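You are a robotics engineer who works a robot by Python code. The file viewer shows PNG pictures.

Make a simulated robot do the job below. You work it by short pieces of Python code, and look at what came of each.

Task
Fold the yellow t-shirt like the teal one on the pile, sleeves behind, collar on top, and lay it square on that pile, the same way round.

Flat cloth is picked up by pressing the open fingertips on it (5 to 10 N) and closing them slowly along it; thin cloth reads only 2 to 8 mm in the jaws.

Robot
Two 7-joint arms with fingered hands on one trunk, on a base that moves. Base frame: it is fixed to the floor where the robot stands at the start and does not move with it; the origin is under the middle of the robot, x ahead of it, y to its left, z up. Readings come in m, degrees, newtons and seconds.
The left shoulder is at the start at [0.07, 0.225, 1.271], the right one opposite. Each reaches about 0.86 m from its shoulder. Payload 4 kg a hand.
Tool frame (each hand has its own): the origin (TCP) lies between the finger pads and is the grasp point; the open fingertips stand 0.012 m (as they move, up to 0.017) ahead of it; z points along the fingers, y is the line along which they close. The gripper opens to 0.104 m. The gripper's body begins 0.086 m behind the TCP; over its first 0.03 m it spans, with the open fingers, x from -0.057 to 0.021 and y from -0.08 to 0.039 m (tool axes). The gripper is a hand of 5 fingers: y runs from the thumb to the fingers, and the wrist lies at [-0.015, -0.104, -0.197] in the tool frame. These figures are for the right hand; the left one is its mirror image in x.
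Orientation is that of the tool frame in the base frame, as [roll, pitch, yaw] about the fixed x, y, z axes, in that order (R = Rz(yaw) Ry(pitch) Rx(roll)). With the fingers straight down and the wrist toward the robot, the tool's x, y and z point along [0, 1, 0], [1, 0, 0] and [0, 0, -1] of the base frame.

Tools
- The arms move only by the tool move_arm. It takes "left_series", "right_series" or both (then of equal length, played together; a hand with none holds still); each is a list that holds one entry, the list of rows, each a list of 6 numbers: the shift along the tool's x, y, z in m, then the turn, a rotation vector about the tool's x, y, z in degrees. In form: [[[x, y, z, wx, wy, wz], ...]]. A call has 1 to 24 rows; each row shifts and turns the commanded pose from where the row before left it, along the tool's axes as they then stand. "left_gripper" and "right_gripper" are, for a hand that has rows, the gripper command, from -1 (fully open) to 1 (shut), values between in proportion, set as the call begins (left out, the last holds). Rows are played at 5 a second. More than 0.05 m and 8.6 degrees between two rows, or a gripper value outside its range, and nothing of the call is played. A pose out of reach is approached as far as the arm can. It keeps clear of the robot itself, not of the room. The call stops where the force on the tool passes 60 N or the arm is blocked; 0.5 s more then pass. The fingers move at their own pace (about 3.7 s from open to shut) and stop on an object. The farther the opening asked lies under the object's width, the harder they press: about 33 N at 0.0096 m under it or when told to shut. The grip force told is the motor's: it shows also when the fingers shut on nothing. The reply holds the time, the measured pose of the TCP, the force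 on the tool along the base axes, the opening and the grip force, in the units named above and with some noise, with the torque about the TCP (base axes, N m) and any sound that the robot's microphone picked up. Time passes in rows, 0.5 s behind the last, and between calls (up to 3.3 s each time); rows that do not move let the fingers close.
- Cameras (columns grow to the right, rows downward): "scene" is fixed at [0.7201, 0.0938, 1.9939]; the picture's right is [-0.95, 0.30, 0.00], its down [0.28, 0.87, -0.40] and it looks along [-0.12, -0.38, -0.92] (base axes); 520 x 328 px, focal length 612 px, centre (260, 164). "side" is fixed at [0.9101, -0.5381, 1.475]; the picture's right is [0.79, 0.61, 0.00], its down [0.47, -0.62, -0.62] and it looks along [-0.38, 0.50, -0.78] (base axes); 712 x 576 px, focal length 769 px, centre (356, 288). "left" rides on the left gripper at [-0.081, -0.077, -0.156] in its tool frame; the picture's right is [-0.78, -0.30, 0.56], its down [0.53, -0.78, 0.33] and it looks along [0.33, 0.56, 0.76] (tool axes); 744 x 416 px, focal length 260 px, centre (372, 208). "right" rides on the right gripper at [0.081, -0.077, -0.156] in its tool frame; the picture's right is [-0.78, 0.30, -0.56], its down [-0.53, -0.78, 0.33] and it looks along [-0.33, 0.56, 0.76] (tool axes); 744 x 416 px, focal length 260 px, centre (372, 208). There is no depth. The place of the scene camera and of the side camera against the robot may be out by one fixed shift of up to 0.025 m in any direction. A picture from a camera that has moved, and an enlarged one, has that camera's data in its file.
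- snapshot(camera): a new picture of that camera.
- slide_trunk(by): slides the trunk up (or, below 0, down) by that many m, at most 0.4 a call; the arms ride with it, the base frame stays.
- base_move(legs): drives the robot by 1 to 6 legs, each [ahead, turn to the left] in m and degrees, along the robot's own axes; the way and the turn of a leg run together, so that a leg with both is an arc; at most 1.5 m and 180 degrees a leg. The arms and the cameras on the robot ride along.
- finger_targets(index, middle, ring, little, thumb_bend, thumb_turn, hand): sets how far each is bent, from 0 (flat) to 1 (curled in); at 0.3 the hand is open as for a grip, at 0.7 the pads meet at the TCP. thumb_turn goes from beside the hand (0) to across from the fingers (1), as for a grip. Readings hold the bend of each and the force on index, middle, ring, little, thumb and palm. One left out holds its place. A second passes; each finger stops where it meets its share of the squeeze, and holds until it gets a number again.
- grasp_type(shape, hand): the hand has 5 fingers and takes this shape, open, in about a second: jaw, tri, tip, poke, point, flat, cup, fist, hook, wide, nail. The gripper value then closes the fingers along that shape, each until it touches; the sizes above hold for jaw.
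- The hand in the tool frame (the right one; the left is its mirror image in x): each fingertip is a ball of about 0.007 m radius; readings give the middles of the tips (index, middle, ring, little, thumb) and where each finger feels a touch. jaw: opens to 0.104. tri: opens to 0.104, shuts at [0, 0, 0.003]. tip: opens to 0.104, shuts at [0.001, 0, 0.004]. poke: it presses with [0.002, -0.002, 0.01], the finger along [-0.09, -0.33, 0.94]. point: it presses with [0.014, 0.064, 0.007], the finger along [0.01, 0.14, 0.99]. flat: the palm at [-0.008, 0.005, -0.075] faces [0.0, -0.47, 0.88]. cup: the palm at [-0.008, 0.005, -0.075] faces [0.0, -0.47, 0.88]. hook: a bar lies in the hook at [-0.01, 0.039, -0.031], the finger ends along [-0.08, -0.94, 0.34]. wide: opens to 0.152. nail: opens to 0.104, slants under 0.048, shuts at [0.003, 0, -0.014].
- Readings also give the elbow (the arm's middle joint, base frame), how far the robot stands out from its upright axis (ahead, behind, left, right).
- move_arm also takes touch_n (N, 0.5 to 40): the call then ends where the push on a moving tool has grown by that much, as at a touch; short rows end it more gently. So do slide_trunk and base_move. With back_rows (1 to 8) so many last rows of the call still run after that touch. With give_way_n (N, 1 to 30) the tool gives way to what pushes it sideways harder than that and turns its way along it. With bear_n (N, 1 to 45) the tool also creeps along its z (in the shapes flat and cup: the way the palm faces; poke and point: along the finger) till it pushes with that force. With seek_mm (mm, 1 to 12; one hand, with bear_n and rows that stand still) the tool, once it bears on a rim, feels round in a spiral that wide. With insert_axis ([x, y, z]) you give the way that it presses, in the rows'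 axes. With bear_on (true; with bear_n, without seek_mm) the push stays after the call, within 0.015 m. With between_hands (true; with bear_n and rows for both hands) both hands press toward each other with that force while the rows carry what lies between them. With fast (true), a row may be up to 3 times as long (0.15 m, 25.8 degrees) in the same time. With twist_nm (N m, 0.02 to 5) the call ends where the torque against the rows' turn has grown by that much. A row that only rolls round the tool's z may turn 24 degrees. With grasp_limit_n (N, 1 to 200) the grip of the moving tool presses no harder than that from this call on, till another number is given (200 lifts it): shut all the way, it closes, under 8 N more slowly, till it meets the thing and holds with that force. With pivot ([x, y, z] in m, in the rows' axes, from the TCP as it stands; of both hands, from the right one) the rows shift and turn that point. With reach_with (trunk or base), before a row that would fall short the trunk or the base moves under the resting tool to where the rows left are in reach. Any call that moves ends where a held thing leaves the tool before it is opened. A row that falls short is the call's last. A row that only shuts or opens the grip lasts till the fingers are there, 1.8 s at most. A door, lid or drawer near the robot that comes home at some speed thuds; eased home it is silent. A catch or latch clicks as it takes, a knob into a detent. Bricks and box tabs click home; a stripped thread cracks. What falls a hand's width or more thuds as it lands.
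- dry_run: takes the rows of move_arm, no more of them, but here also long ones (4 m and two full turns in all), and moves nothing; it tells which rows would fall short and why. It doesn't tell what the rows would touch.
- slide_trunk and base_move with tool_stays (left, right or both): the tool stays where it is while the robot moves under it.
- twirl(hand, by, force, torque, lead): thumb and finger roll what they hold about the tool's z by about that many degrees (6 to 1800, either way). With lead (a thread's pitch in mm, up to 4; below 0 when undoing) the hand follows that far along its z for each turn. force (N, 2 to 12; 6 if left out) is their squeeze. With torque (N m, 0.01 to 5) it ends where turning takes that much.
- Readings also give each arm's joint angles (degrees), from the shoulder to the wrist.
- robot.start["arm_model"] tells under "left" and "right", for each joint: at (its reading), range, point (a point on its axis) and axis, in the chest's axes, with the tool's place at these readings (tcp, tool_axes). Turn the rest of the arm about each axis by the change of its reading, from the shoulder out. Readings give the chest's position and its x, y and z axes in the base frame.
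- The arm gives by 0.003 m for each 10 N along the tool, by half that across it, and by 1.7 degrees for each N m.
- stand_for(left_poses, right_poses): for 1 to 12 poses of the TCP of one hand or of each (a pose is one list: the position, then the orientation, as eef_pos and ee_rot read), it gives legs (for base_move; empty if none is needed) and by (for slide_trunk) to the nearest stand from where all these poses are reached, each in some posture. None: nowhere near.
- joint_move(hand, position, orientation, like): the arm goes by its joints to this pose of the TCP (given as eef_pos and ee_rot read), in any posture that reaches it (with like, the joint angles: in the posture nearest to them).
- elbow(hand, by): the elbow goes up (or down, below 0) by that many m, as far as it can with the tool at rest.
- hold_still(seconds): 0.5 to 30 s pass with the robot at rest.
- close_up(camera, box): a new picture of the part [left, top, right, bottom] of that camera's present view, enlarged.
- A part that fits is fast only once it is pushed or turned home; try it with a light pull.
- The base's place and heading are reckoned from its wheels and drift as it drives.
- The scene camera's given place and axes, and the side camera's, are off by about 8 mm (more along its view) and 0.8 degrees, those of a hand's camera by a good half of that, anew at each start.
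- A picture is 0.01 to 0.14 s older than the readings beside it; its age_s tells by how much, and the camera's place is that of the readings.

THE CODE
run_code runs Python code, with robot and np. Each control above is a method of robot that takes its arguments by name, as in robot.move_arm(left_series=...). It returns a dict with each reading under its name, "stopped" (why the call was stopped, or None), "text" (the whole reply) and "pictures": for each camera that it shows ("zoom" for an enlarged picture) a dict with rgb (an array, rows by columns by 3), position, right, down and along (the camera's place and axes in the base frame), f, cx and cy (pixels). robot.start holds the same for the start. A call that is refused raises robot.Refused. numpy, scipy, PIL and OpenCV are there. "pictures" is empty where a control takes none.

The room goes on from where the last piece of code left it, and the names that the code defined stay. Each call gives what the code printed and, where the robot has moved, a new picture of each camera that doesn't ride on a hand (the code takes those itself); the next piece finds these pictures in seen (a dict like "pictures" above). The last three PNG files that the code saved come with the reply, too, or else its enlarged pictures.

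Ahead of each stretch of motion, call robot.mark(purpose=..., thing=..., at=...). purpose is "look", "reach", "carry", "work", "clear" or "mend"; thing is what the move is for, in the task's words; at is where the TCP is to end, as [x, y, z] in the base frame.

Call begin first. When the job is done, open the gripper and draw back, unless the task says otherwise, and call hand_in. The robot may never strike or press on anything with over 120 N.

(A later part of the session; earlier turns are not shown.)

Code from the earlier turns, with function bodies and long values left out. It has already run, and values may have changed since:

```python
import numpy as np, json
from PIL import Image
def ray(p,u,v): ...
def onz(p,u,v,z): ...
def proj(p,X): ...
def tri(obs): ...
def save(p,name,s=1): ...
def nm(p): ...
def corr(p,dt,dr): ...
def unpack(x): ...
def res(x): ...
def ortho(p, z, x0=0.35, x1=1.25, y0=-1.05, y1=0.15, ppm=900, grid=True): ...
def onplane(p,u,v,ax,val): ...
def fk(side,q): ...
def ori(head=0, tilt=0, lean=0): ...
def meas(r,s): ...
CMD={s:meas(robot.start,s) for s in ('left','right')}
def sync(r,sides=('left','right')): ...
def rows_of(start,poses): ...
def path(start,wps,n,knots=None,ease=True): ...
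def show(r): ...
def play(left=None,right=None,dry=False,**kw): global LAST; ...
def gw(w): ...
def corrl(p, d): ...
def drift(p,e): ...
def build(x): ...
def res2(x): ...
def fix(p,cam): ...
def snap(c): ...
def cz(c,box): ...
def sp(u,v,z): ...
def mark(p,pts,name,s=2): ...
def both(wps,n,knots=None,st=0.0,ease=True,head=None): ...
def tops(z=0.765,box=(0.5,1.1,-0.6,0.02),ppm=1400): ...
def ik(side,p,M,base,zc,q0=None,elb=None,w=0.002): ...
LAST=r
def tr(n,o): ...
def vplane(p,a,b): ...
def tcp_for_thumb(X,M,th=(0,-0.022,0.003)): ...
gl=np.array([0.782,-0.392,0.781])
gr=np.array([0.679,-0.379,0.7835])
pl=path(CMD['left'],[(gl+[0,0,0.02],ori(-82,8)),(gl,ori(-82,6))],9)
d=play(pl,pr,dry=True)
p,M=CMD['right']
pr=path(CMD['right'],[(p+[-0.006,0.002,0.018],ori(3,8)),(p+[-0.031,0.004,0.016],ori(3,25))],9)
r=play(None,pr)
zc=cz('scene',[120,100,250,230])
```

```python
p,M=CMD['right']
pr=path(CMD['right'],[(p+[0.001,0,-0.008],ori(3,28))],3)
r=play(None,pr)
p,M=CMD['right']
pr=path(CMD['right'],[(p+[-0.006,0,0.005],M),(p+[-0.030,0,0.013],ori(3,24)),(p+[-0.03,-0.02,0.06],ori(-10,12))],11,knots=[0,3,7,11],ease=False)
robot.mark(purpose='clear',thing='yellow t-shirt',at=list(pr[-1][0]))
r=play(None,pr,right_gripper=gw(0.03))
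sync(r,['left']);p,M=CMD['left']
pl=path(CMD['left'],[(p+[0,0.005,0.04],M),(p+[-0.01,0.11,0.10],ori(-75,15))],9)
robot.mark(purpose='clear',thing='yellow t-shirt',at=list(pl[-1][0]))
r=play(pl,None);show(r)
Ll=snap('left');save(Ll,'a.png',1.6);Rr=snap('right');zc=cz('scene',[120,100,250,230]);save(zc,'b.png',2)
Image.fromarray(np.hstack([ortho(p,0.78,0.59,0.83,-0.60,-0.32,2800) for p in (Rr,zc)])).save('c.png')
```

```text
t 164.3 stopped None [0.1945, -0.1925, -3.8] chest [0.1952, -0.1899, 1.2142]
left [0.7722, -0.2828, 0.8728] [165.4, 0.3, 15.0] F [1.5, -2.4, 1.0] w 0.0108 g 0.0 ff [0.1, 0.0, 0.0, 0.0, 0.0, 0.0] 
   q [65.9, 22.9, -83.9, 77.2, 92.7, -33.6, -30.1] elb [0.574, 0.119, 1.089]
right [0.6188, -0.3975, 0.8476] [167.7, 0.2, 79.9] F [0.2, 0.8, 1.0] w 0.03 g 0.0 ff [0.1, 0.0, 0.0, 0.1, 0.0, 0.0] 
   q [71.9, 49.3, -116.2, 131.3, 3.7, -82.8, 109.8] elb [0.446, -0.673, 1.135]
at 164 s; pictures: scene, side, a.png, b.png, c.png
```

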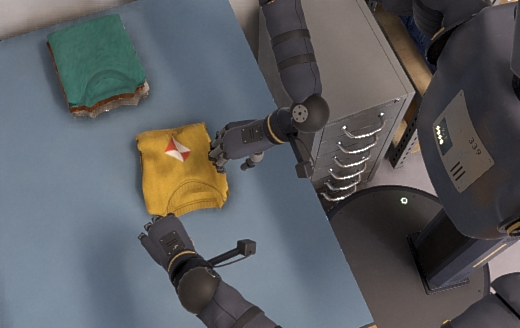

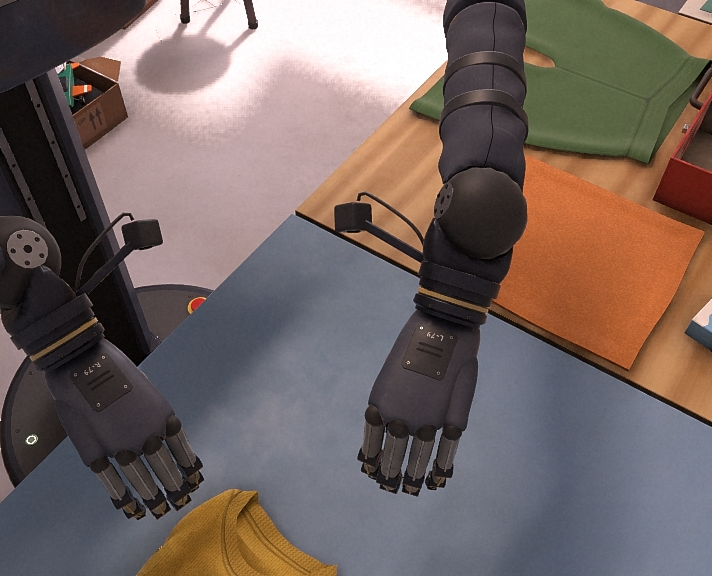

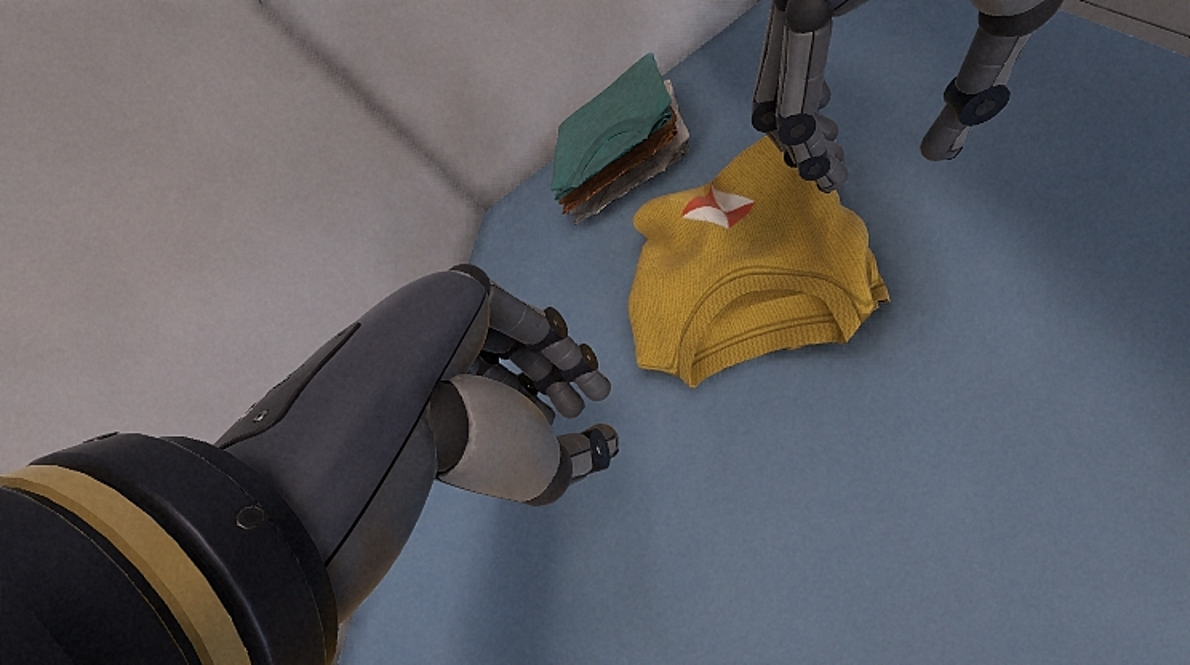

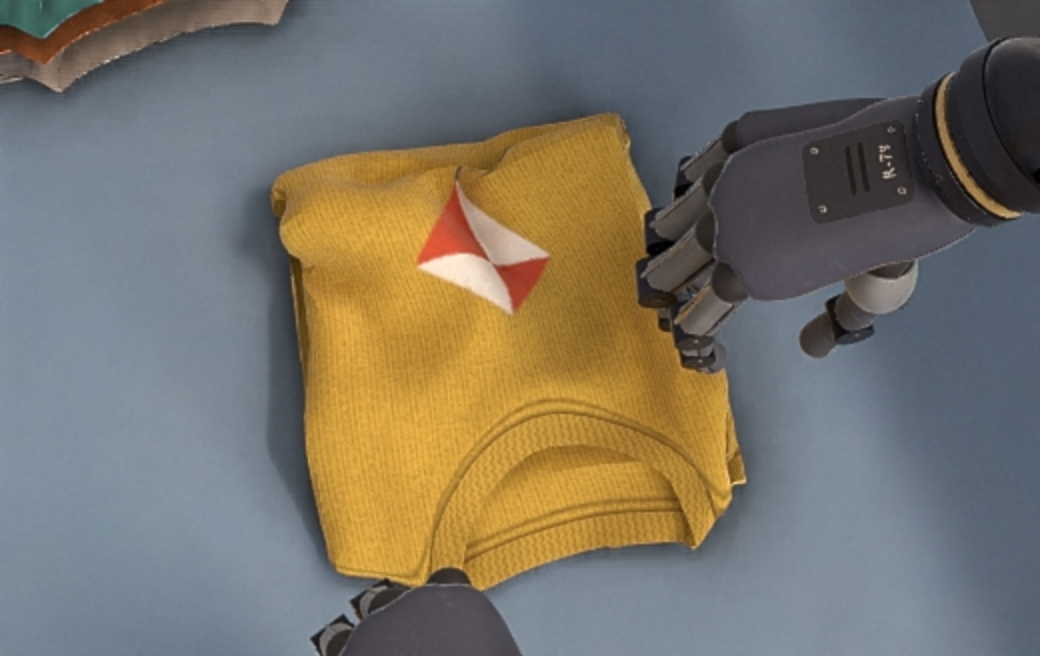

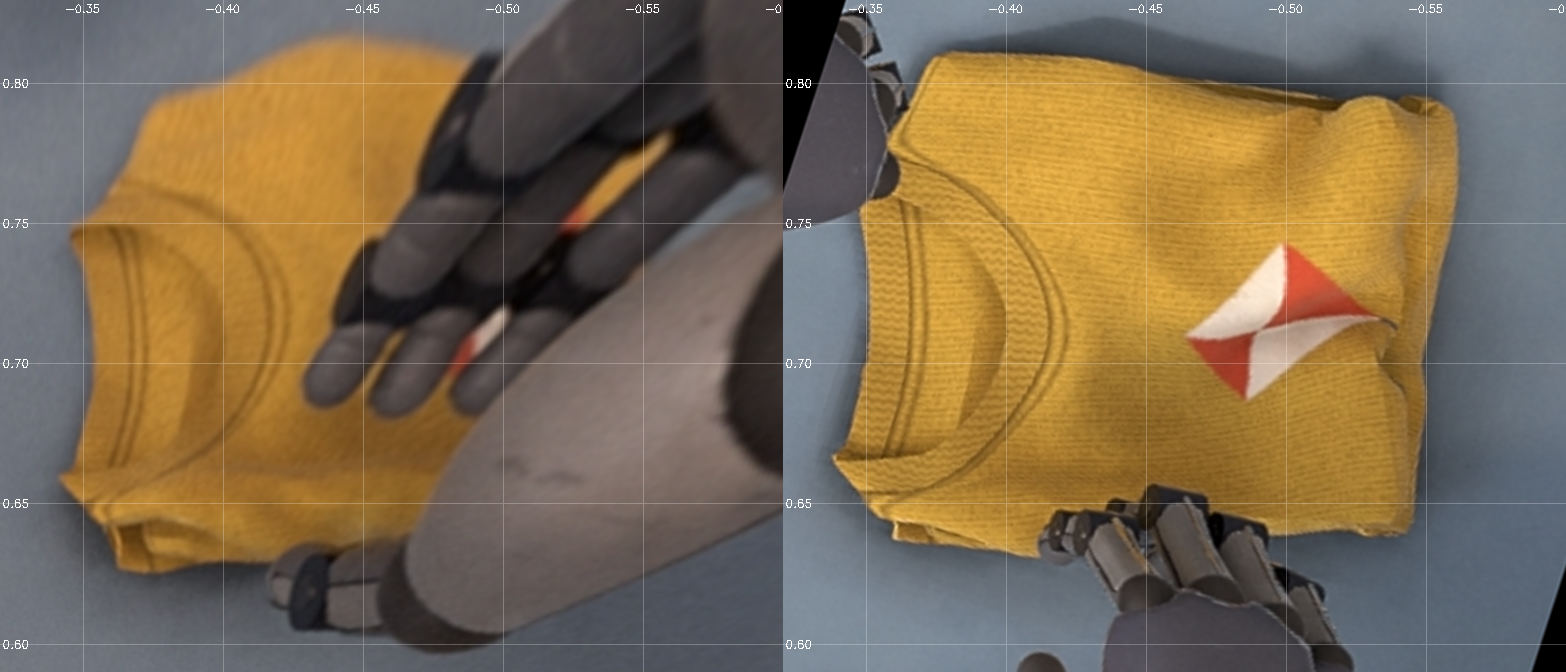

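```python
for psi in (20,26,32):
    b=[0.195,-0.19,psi];out=[];q=LAST['right_joint angles']
    for p,hd,t,ln in [((0.719,-0.452,0.78),-60,0,0),((0.805,-0.452,0.78),-52,0,0),((0.812,-0.55,0.775),-85,-8,0),((0.812,-0.53,0.78),-85,-22,0),((0.82,-0.62,0.87),-85,-20,0),((0.83,-0.75,0.87),-85,-15,0),((0.837,-0.838,0.835),-85,-6,3),((0.838,-0.875,0.85),-85,5,3)]:
        q,e,el=ik('right',np.array(p),ori(hd,t,ln),b,1.13,q);print(psi,p,q.round(0),round(e,3),el.round(2))
```

```text
20 (0.719, -0.452, 0.78) [ 62.  74. -89. 121.  42. -97. 133.] 0.0 [ 0.54 -0.64  1.08]
20 (0.805, -0.452, 0.78) [ 61.  69. -82. 105.  40. -89. 115.] 0.0 [ 0.55 -0.62  1.07]
20 (0.812, -0.55, 0.775) [ 61.  73. -80.  89.  57. -89. 125.] 0.0 [ 0.54 -0.63  1.08]
20 (0.812, -0.53, 0.78) [ 60.  76. -76.  87.  70. -82. 118.] 0.0 [ 0.53 -0.64  1.09]
20 (0.82, -0.62, 0.87) [ 69.  83. -73.  81.  72. -90. 103.] 0.0 [ 0.5  -0.66  1.11]
20 (0.83, -0.75, 0.87) [ 67.  83. -71.  60.  68. -83.  84.] 0.0 [ 0.5  -0.66  1.11]
20 (0.837, -0.838, 0.835) [ 59.  79. -68.  44.  62. -68.  78.] 0.0 [ 0.52 -0.65  1.09]
20 (0.838, -0.875, 0.85) [ 56.  79. -65.  45.  50. -66.  83.] 0.0 [ 0.51 -0.65  1.09]
26 (0.719, -0.452, 0.78) [ 56.  83. -85. 124.  42. -94. 135.] 0.0 [ 0.54 -0.63  1.1 ]
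26 (0.805, -0.452, 0.78) [ 53.  78. -76. 109.  41. -87. 117.] 0.0 [ 0.56 -0.62  1.08]
26 (0.812, -0.55, 0.775) [ 50.  82. -71.  92.  59. -86. 127.] 0.0 [ 0.54 -0.63  1.1 ]
26 (0.812, -0.53, 0.78) [ 46.  86. -66.  90.  73. -78. 119.] 0.0 [ 0.53 -0.64  1.11]
26 (0.82, -0.62, 0.87) [ 39.  94. -50.  84.  78. -83. 104.] 0.0 [ 0.5  -0.66  1.15]
26 (0.83, -0.75, 0.87) [ 32.  94. -46.  62.  77. -76.  85.] 0.0 [ 0.51 -0.65  1.14]
26 (0.837, -0.838, 0.835) [ 29.  88. -47.  46.  71. -64.  79.] 0.0 [ 0.52 -0.65  1.11]
26 (0.838, -0.875, 0.85) [ 28.  88. -47.  47.  59. -61.  85.] 0.0 [ 0.52 -0.65  1.11]
32 (0.719, -0.452, 0.78) [ 51.  92. -85. 127.  42. -89. 139.] 0.0 [ 0.55 -0.62  1.13]
32 (0.805, -0.452, 0.78) [ 44.  88. -72. 113.  43. -82. 121.] 0.0 [ 0.57 -0.61  1.11]
32 (0.812, -0.55, 0.775) [ 36.  92. -64.  95.  64. -79. 129.] 0.0 [ 0.56 -0.62  1.13]
32 (0.812, -0.53, 0.78) [ 31.  96. -60.  93.  80. -68. 121.] 0.0 [ 0.55 -0.62  1.15]
32 (0.82, -0.62, 0.87) [ 29. 107. -56.  86.  90. -70. 104.] 0.0 [ 0.52 -0.63  1.21]
32 (0.83, -0.75, 0.87) [ 30. 104. -62.  63.  93. -65.  84.] 0.0 [ 0.53 -0.63  1.19]
32 (0.837, -0.838, 0.835) [ 27.  97. -67.  47.  92. -53.  79.] 0.0 [ 0.55 -0.62  1.15]
32 (0.838, -0.875, 0.85) [ 22.  97. -65.  47.  79. -51.  88.] 0.0 [ 0.55 -0.62  1.15]
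at 164 s; pictures: none, as the robot has not moved
```

```python
robot.mark(purpose='reach',thing='yellow t-shirt and the pile (stand for both)',at=list(CMD['right'][0]))
r=robot.slide_trunk(by=-0.085,tool_stays='both');show(r)
r=robot.base_move(legs=[[0,24]],tool_stays='right');LAST=r;sync(r);show(r);print(r['text'][-350:])
Rr=snap('right');save(Rr,'a.png',1.6);zc=cz('scene',[120,100,250,230])
Image.fromarray(np.hstack([ortho(p,0.78,0.59,0.83,-0.60,-0.32,2800) for p in (Rr,zc)])).save('c.png')
```

```text
t 166.1 stopped None [0.1945, -0.1925, -3.8] chest [0.1953, -0.19, 1.1294]
left [0.7734, -0.2828, 0.8738] [165.5, 0.3, 15.0] F [1.6, -0.7, -0.3] w 0.0108 g 0.1 ff [0.1, 0.0, 0.0, 0.0, 0.1, 0.0] 
   q [74.4, 25.2, -82.7, 83.6, 92.7, -39.4, -21.3] elb [0.586, 0.13, 1.05]
right [0.6191, -0.3975, 0.848] [167.7, 0.2, 79.9] F [0.6, 0.8, 1.2] w 0.03 g 0.0 ff [0.0, 0.0, 0.0, 0.0, 0.1, 0.1] 
   q [82.6, 52.8, -110.5, 140.7, 17.5, -87.3, 104.3] elb [0.442, -0.685, 1.095]
t 167.7 stopped None [0.1969, -0.1883, 0.7] chest [0.1953, -0.1898, 1.1297]
left [0.7787, -0.2365, 0.873] [165.4, 0.3, 19.4] F [-0.1, -0.9, -1.6] w 0.0108 g 0.0 ff [0.0, 0.0, 0.1, 0.0, 0.0, 0.0] 
   q [73.9, 25.2, -82.2, 83.5, 92.4, -39.6, -21.4] elb [0.558, 0.16, 1.047]
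right [0.6195, -0.397, 0.8474] [167.7, 0.1, 80.2] F [0.3, 0.6, 0.7] w 0.03 g 0.0 ff [0.1, 0.0, 0.0, 0.0, 0.0, 0.0] 
   q [81.3, 59.2, -111.1, 143.8, 15.2, -88.2, 105.1] elb [0.45, -0.687, 1.095]
11.1, 143.8, 15.2, -88.2, 105.1]
right_elbow: [0.45, -0.687, 1.095]
trunk travel left (down, up): [-0.625, 0.315]
robot x, y, heading: [0.1969, -0.1883, 0.7]
stands out: [0.65, 0.27, 0.42, 0.57]
chest position: [0.1953, -0.1898, 1.1297]
chest axes: [[1.0, 0.0074, -0.0002], [-0.0074, 1.0, 0.0], [0.0002, 0.0001, 1.0]]
stops so far: 1
cut short: leg 1
at 168 s; pictures: scene, side, a.png, c.png
```

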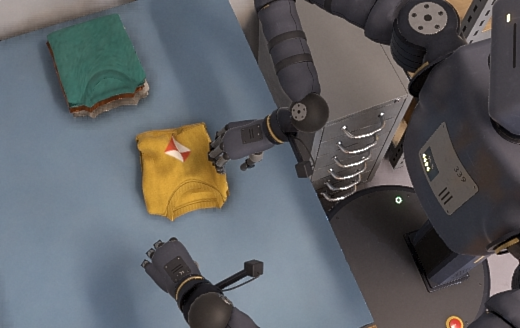

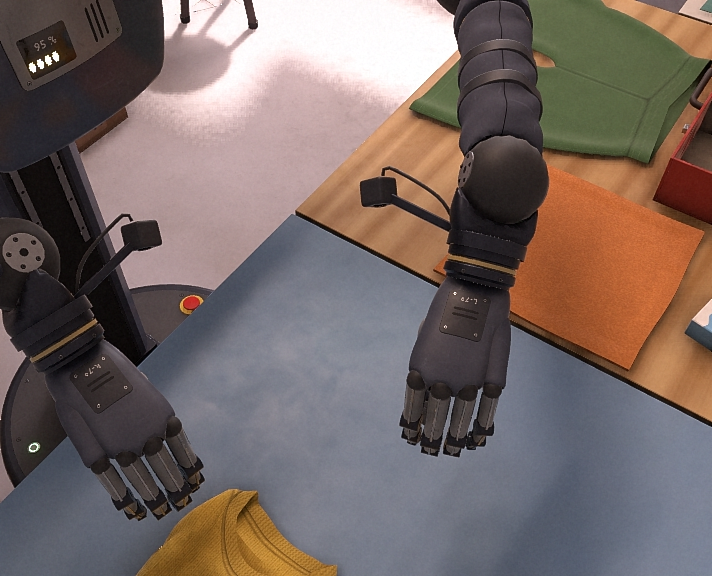

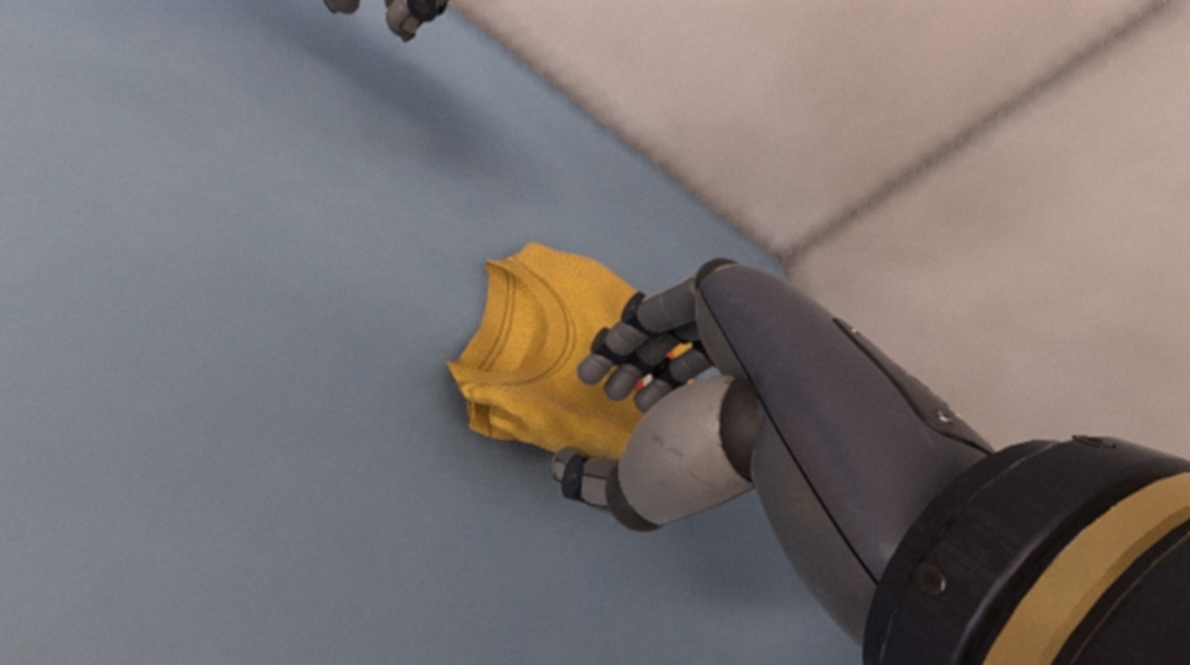

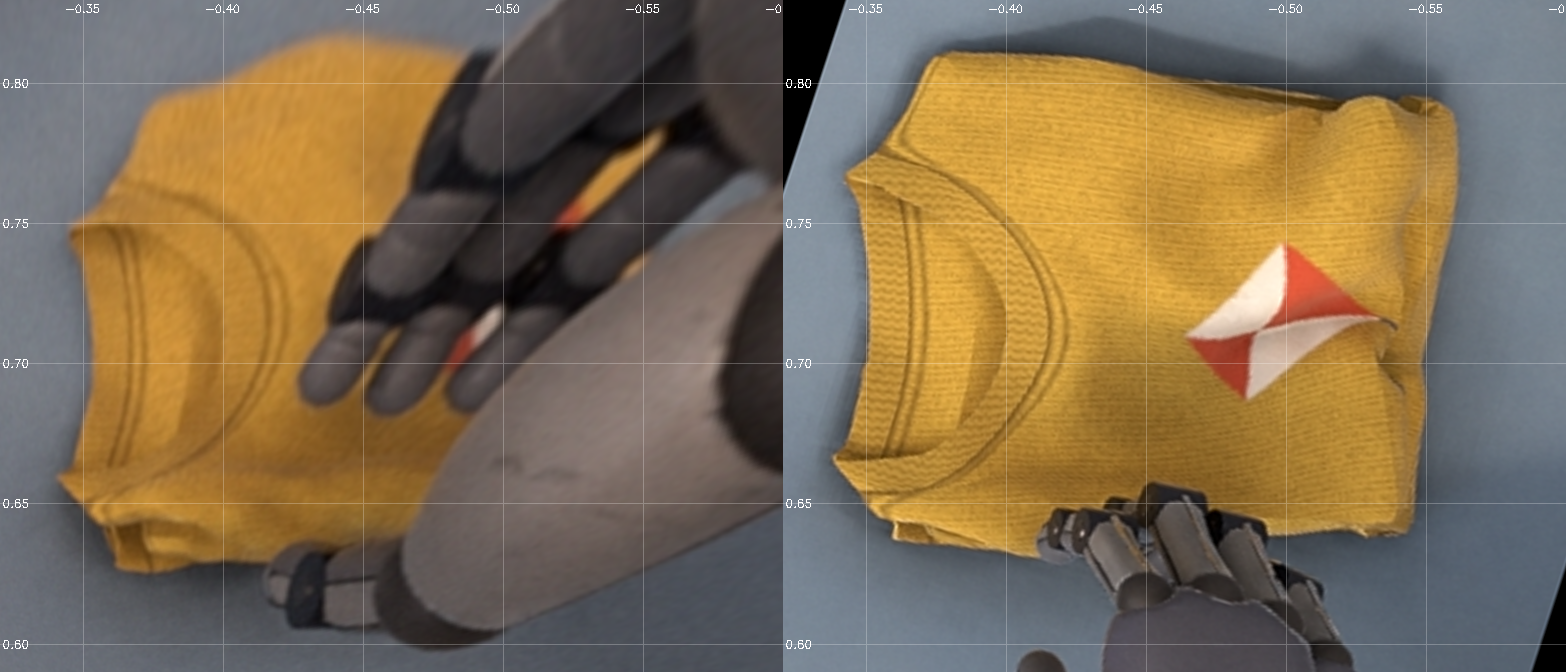

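```python
g=np.array([0.719,-0.455,0.845])
pr=path(CMD['right'],[(g,ori(-62,0))],10)
d=play(None,pr,dry=True)
robot.mark(purpose='reach',thing='yellow t-shirt, to slide it in line with the pile',at=list(g))
if 'every row is in reach' in d['text']:
    r=play(None,pr,right_gripper=gw(0.075))
    r=robot.base_move(legs=[[0,19.5]],tool_stays='right');LAST=r;sync(r);show(r);print(r['text'][-200:])
    Rr=snap('right');save(Rr,'a.png',1.6);zc=cz('scene',[120,100,250,230])
    Image.fromarray(np.hstack([ortho(p,0.78,0.59,0.83,-0.60,-0.32,2800) for p in (Rr,zc)])).save('c.png')
    Image.fromarray(np.hstack([ortho(p,0.807,0.68,0.98,-0.96,-0.60,2000) for p in (cz('right',[200,0,460,200]),cz('scene',[30,0,170,130]))])).save('b.png')
```

```text
right_series max step 0.014 6.6
every row is in reach
right 
t 173.8 stopped None [0.1945, -0.1899, 20.1] chest [0.1954, -0.19, 1.1303]
left [0.7607, -0.0387, 0.8732] [165.5, 0.3, 39.1] F [-0.2, 1.0, -0.3] w 0.0108 g 0.1 ff [0.0, 0.1, 0.0, 0.0, 0.0, 0.0] 
   q [73.5, 25.0, -81.6, 83.5, 91.9, -40.1, -21.4] elb [0.42, 0.261, 1.046]
right [0.7197, -0.4541, 0.8452] [-179.8, 0.1, 28.2] F [1.1, -0.5, 0.5] w 0.0758 g 0.1 ff [0.0, 0.0, 0.1, 0.0, 0.0, 0.0] 
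   q [78.0, 77.4, -94.5, 125.0, 50.7, -102.9, 130.4] elb [0.531, -0.645, 1.11]
, -0.1899, 20.1]
stands out: [0.65, 0.27, 0.42, 0.61]
chest position: [0.1954, -0.19, 1.1303]
chest axes: [[0.9395, 0.3426, -0.0002], [-0.3426, 0.9395, 0.0002], [0.0003, -0.0002, 1.0]]
stops so far: 1
at 174 s; pictures: scene, side, a.png, c.png, b.png
```

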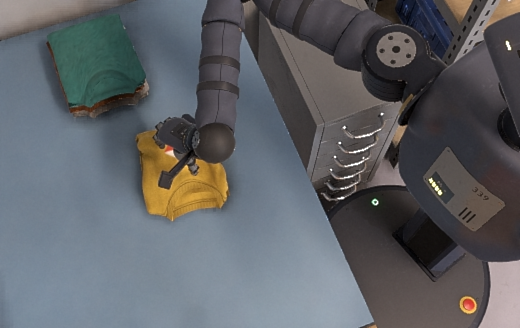

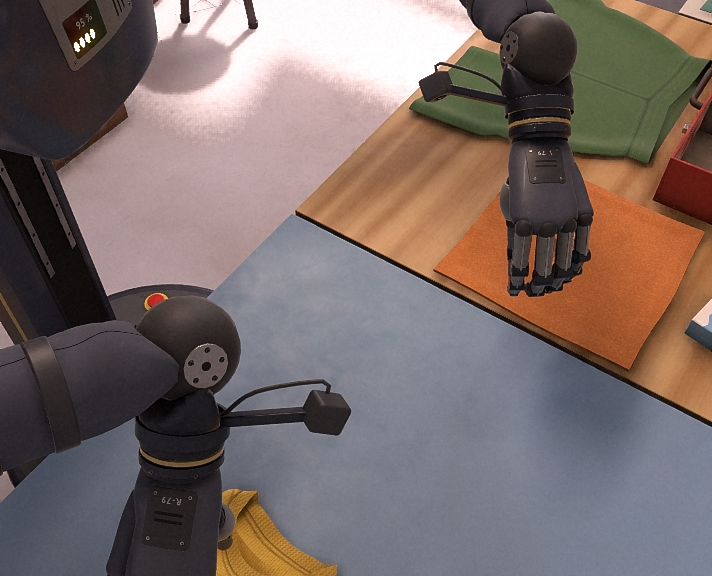

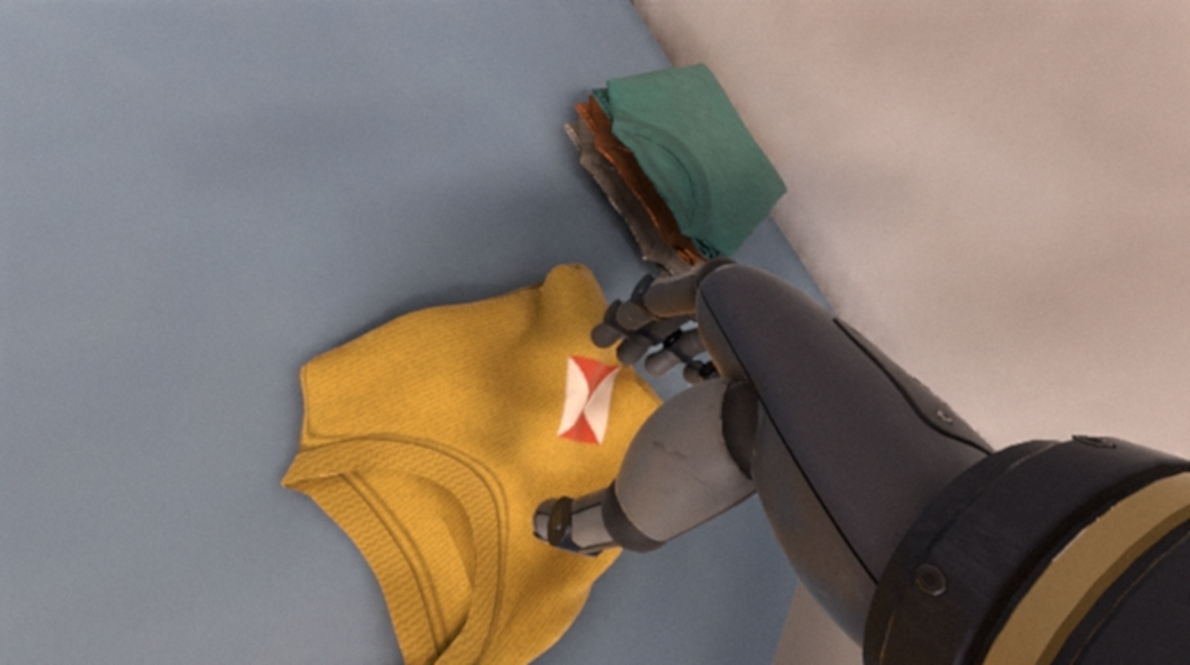

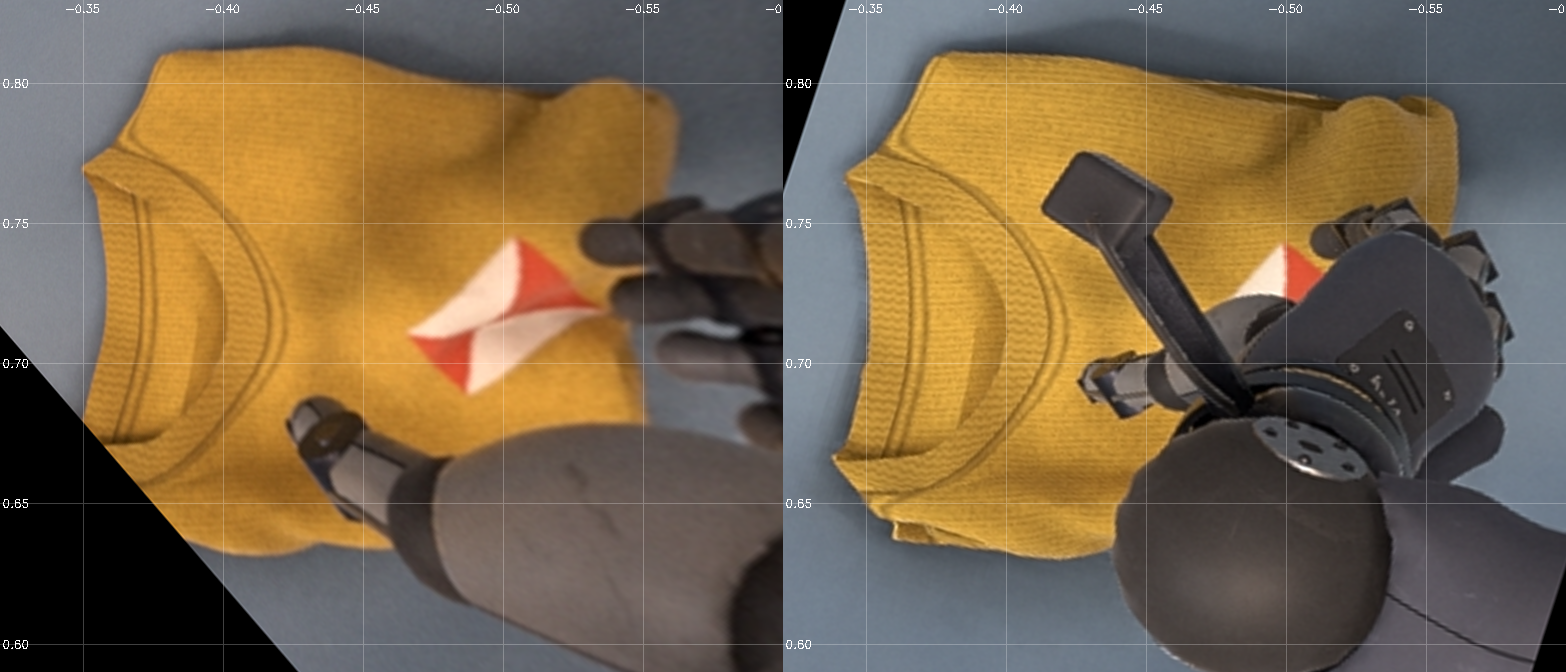

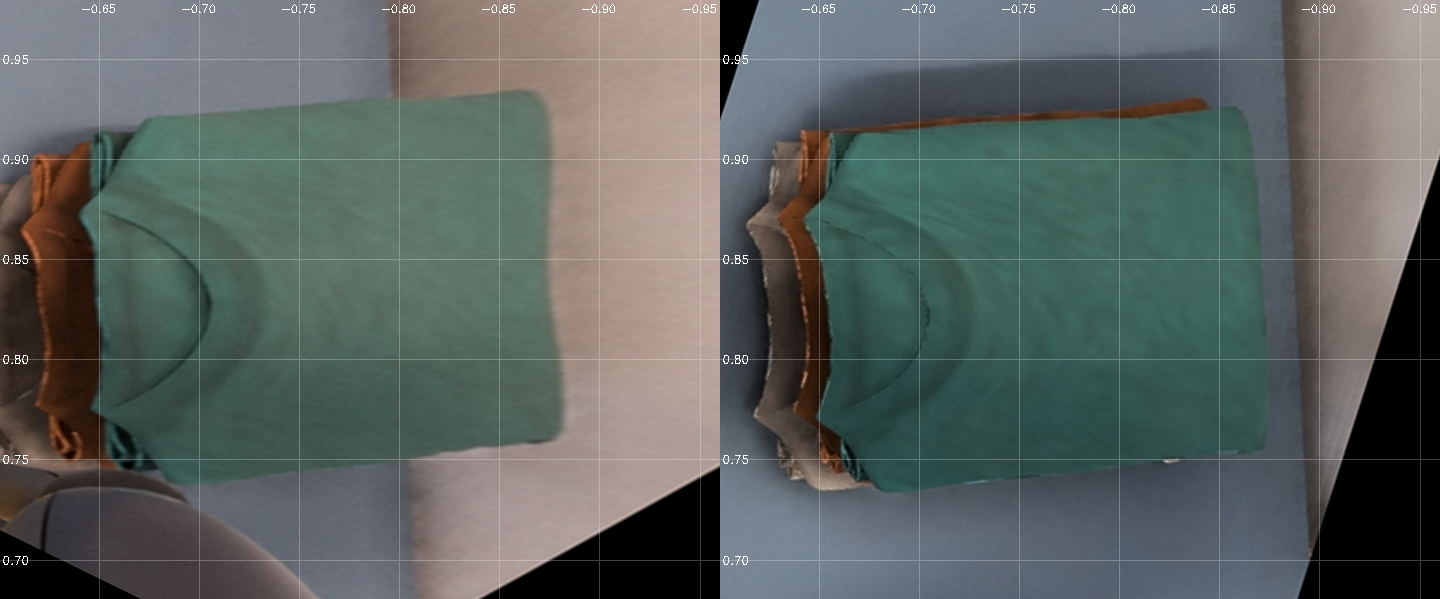

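```python
print(CMD)
p=snap('scene'); save(p,'a.png',2)
q=snap('side'); save(q,'b.png',1.5)
```

```text
{'left': (array([ 0.7607, -0.0387,  0.8732]), array([[ 0.77603577,  0.61160468,  0.15397469],
       [ 0.63066716, -0.75050069, -0.19750352],
       [-0.00523596,  0.25037657, -0.96813437]])), 'right': (array([ 0.7197, -0.4541,  0.8452]), array([[ 0.88130211,  0.47254252, -0.00318766],
       [ 0.47255005, -0.88130096,  0.00225157],
       [-0.00174533, -0.00349065, -0.99999238]]))}
at 174 s; pictures: a.png, b.png
```

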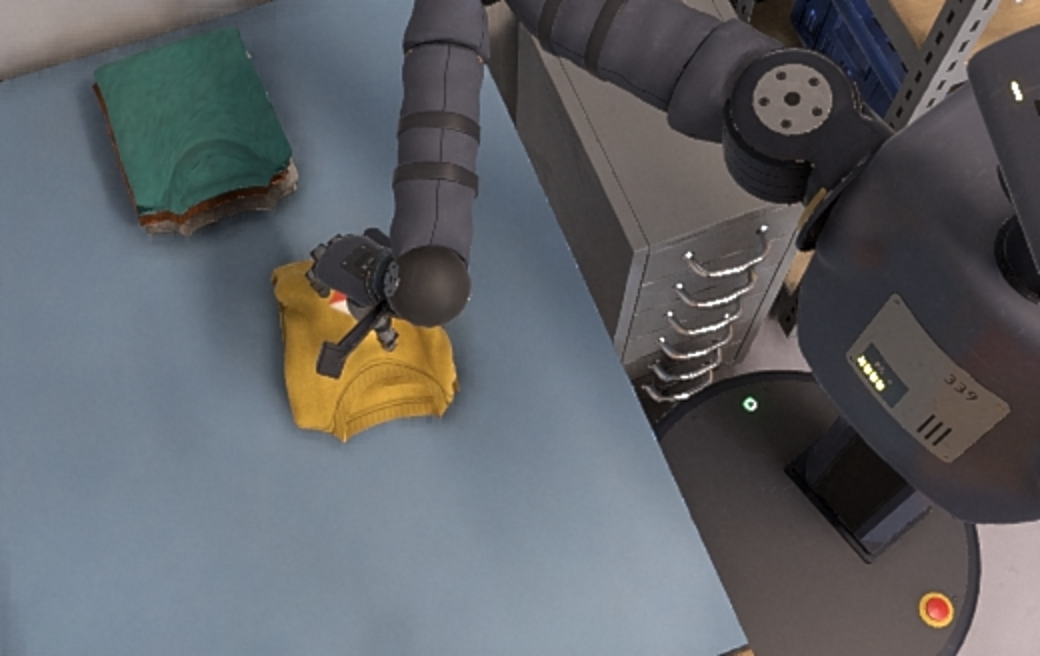

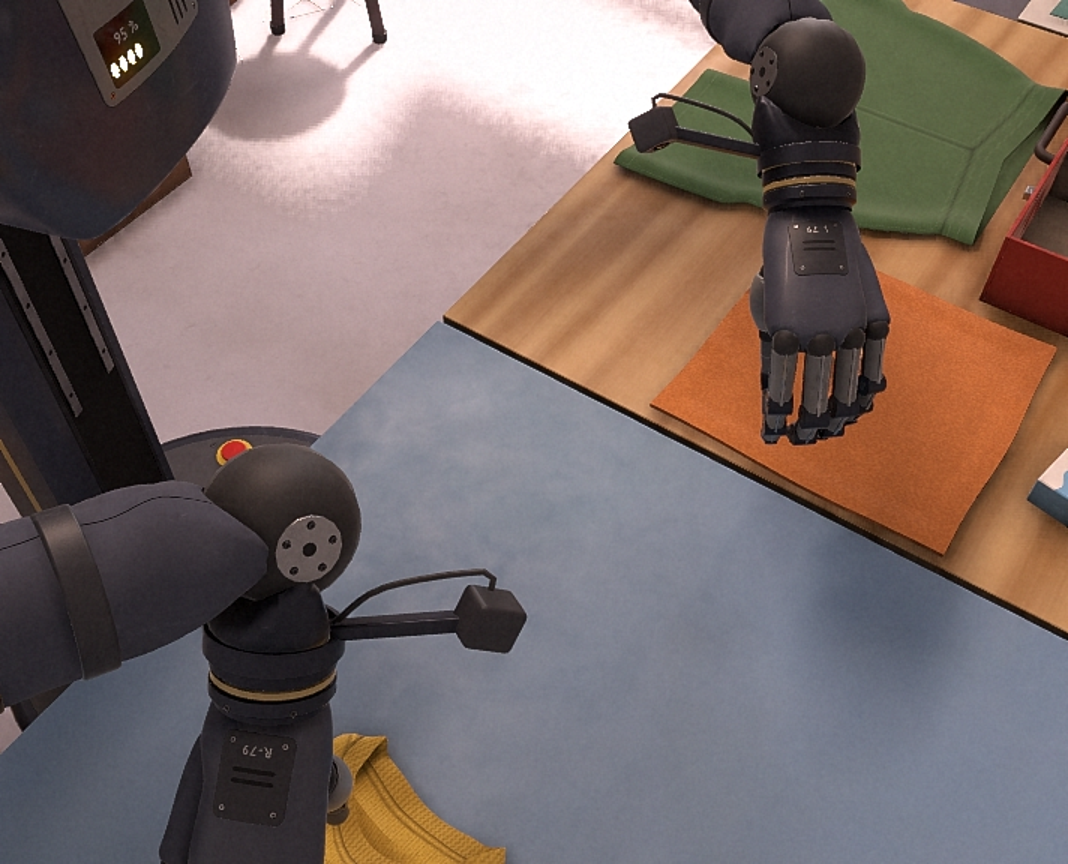

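```python
robot.mark(purpose='reach',thing='folded yellow t-shirt',at=[0.738,-0.462,0.778])
M1=ori(-78,0)
P=path(CMD['right'],[(np.array([0.736,-0.461,0.815]),M1),(np.array([0.738,-0.462,0.779]),M1)],7)
d=play(right=P,dry=True)
r=play(right=P,right_gripper=gw(0.085)); show(r)
r=play(right=[CMD['right']]*4,bear_n=10); show(r)
```

```text
right_series max step 0.015 4.5
every row is in reach
right 
t 175.5 stopped None [0.1945, -0.1899, 20.1] chest [0.1949, -0.1895, 1.1304]
left [0.7603, -0.0384, 0.8735] [165.4, 0.3, 39.0] F [-0.6, 1.3, -0.3] w 0.0108 g 0.0 ff [0.0, 0.0, 0.0, 0.0, 0.1, 0.0] 
   q [73.5, 25.1, -81.6, 83.5, 91.9, -40.0, -21.4] elb [0.42, 0.261, 1.046]
right [0.7384, -0.4619, 0.7806] [179.6, -0.1, 12.0] F [0.6, 1.3, 7.8] w 0.086 g 0.1 ff [0.1, 0.0, 0.0, 0.0, 0.0, 0.0] 
   q [70.4, 69.3, -95.1, 111.2, 52.4, -101.3, 144.5] elb [0.56, -0.617, 1.083]
t 176.6 stopped None [0.1945, -0.1899, 20.1] chest [0.1947, -0.1895, 1.1303]
left [0.7601, -0.0385, 0.8734] [165.4, 0.3, 39.0] F [-0.5, 1.3, -0.4] w 0.0108 g 0.1 ff [0.1, 0.1, 0.0, 0.1, 0.0, 0.0] 
   q [73.4, 25.1, -81.6, 83.5, 91.9, -40.0, -21.4] elb [0.42, 0.261, 1.046]
right [0.7383, -0.4622, 0.7798] [179.5, -0.2, 12.0] F [1.0, 1.6, 9.3] w 0.0848 g 0.1 ff [0.1, 0.0, 0.0, 0.0, 0.0, 0.0] 
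   q [70.3, 69.2, -95.2, 111.1, 52.2, -101.3, 144.6] elb [0.56, -0.617, 1.083]
at 177 s; pictures: scene, side
```

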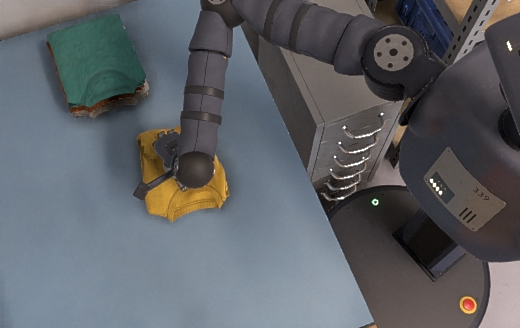

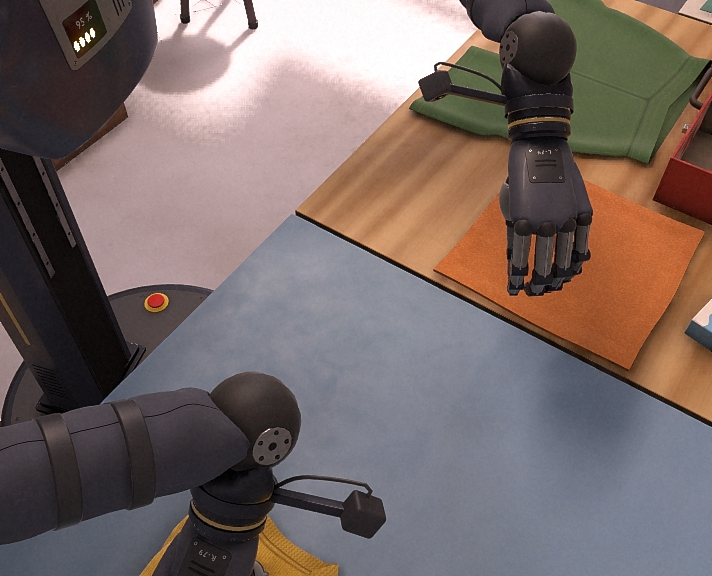

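```python
robot.mark(purpose='carry',thing='folded yellow t-shirt',at=[0.825,-0.459,0.779])
z=CMD['right'][0][2]
P=path(CMD['right'],[(np.array([0.778,-0.4607,z]),ori(-74.3,0))],6)
r=play(right=P,bear_n=9); show(r)
p=cz('scene',[90,90,250,230]); save(p,'a.png')
q=snap('right'); save(q,'b.png',1.4)
```

```text
t 178.5 stopped None [0.1945, -0.1899, 20.1] chest [0.1942, -0.1895, 1.1303]
left [0.7598, -0.0385, 0.8738] [165.4, 0.3, 39.0] F [-0.3, 1.4, -0.4] w 0.0108 g 0.1 ff [0.0, 0.0, 0.1, 0.1, 0.0, 0.1] 
   q [73.4, 25.1, -81.6, 83.5, 91.9, -40.0, -21.4] elb [0.42, 0.261, 1.046]
right [0.7768, -0.4606, 0.7797] [179.9, 0.1, 15.3] F [-2.5, 0.3, 8.7] w 0.084 g 0.1 ff [0.0, 0.1, 0.1, 0.1, 0.0, 0.0] 
   q [71.1, 66.5, -94.1, 103.7, 51.3, -98.2, 136.8] elb [0.571, -0.606, 1.08]
at 178 s; pictures: scene, side, a.png, b.png
```

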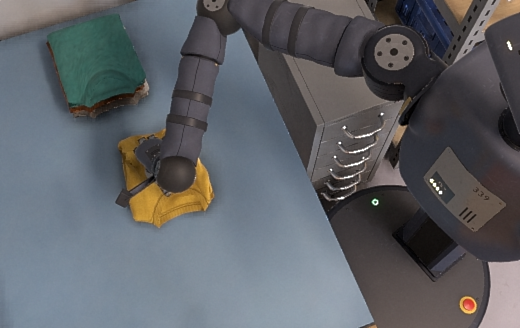

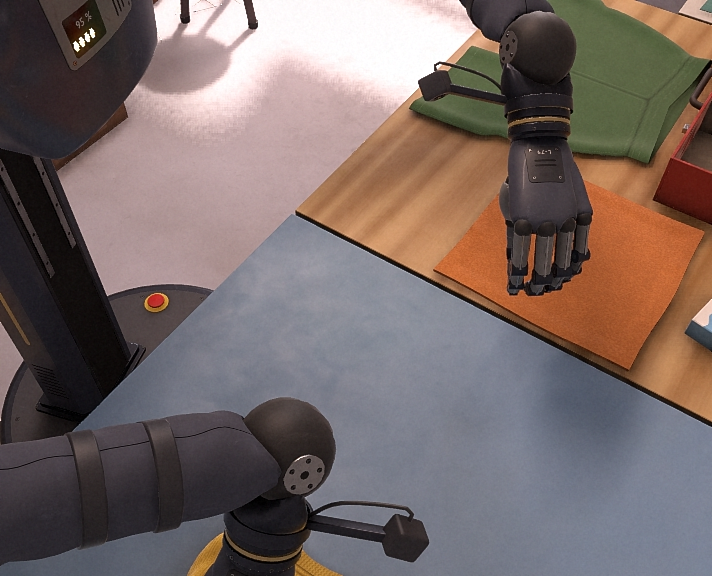

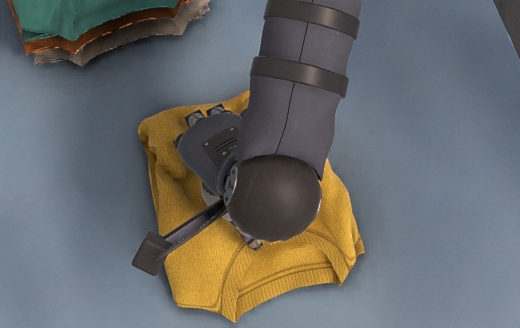

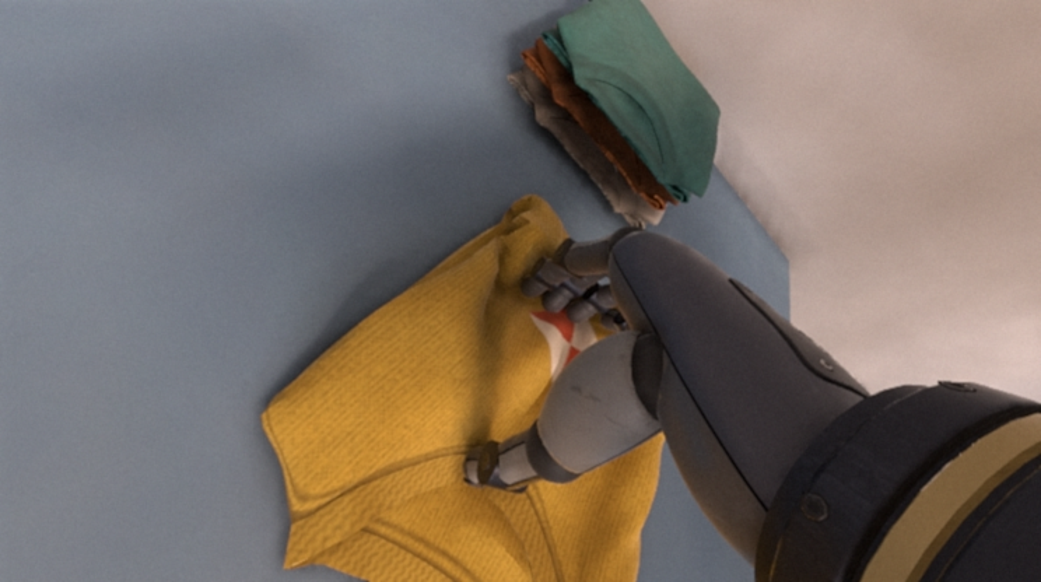

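```python
z=CMD['right'][0][2]
P=path(CMD['right'],[(np.array([0.828,-0.459,z]),ori(-70,0))],7)
r=play(right=P,bear_n=9); show(r)
p=snap('scene')
Image.fromarray(ortho(p,0.79,0.6,1.05,-0.95,-0.25,1500)).save('a.png')
q=snap('right'); save(q,'b.png',1.4)
```

```text
t 180.4 stopped None [0.1945, -0.1899, 20.1] chest [0.1941, -0.1894, 1.1303]
left [0.7597, -0.0384, 0.8738] [165.4, 0.3, 39.0] F [-0.4, 1.5, -0.4] w 0.0108 g 0.1 ff [0.1, 0.0, 0.0, 0.0, 0.0, 0.0] 
   q [73.5, 25.1, -81.6, 83.5, 91.9, -40.0, -21.4] elb [0.42, 0.261, 1.046]
right [0.8277, -0.4592, 0.7801] [179.9, 0.3, 20.2] F [-2.1, -0.2, 8.7] w 0.0876 g 12.3 ff [0.1, 0.0, 0.0, 0.0, 0.0, 0.1] 
   q [72.0, 62.5, -92.9, 93.6, 49.8, -93.6, 126.7] elb [0.587, -0.588, 1.077]
at 181 s; pictures: scene, side, a.png, b.png
```

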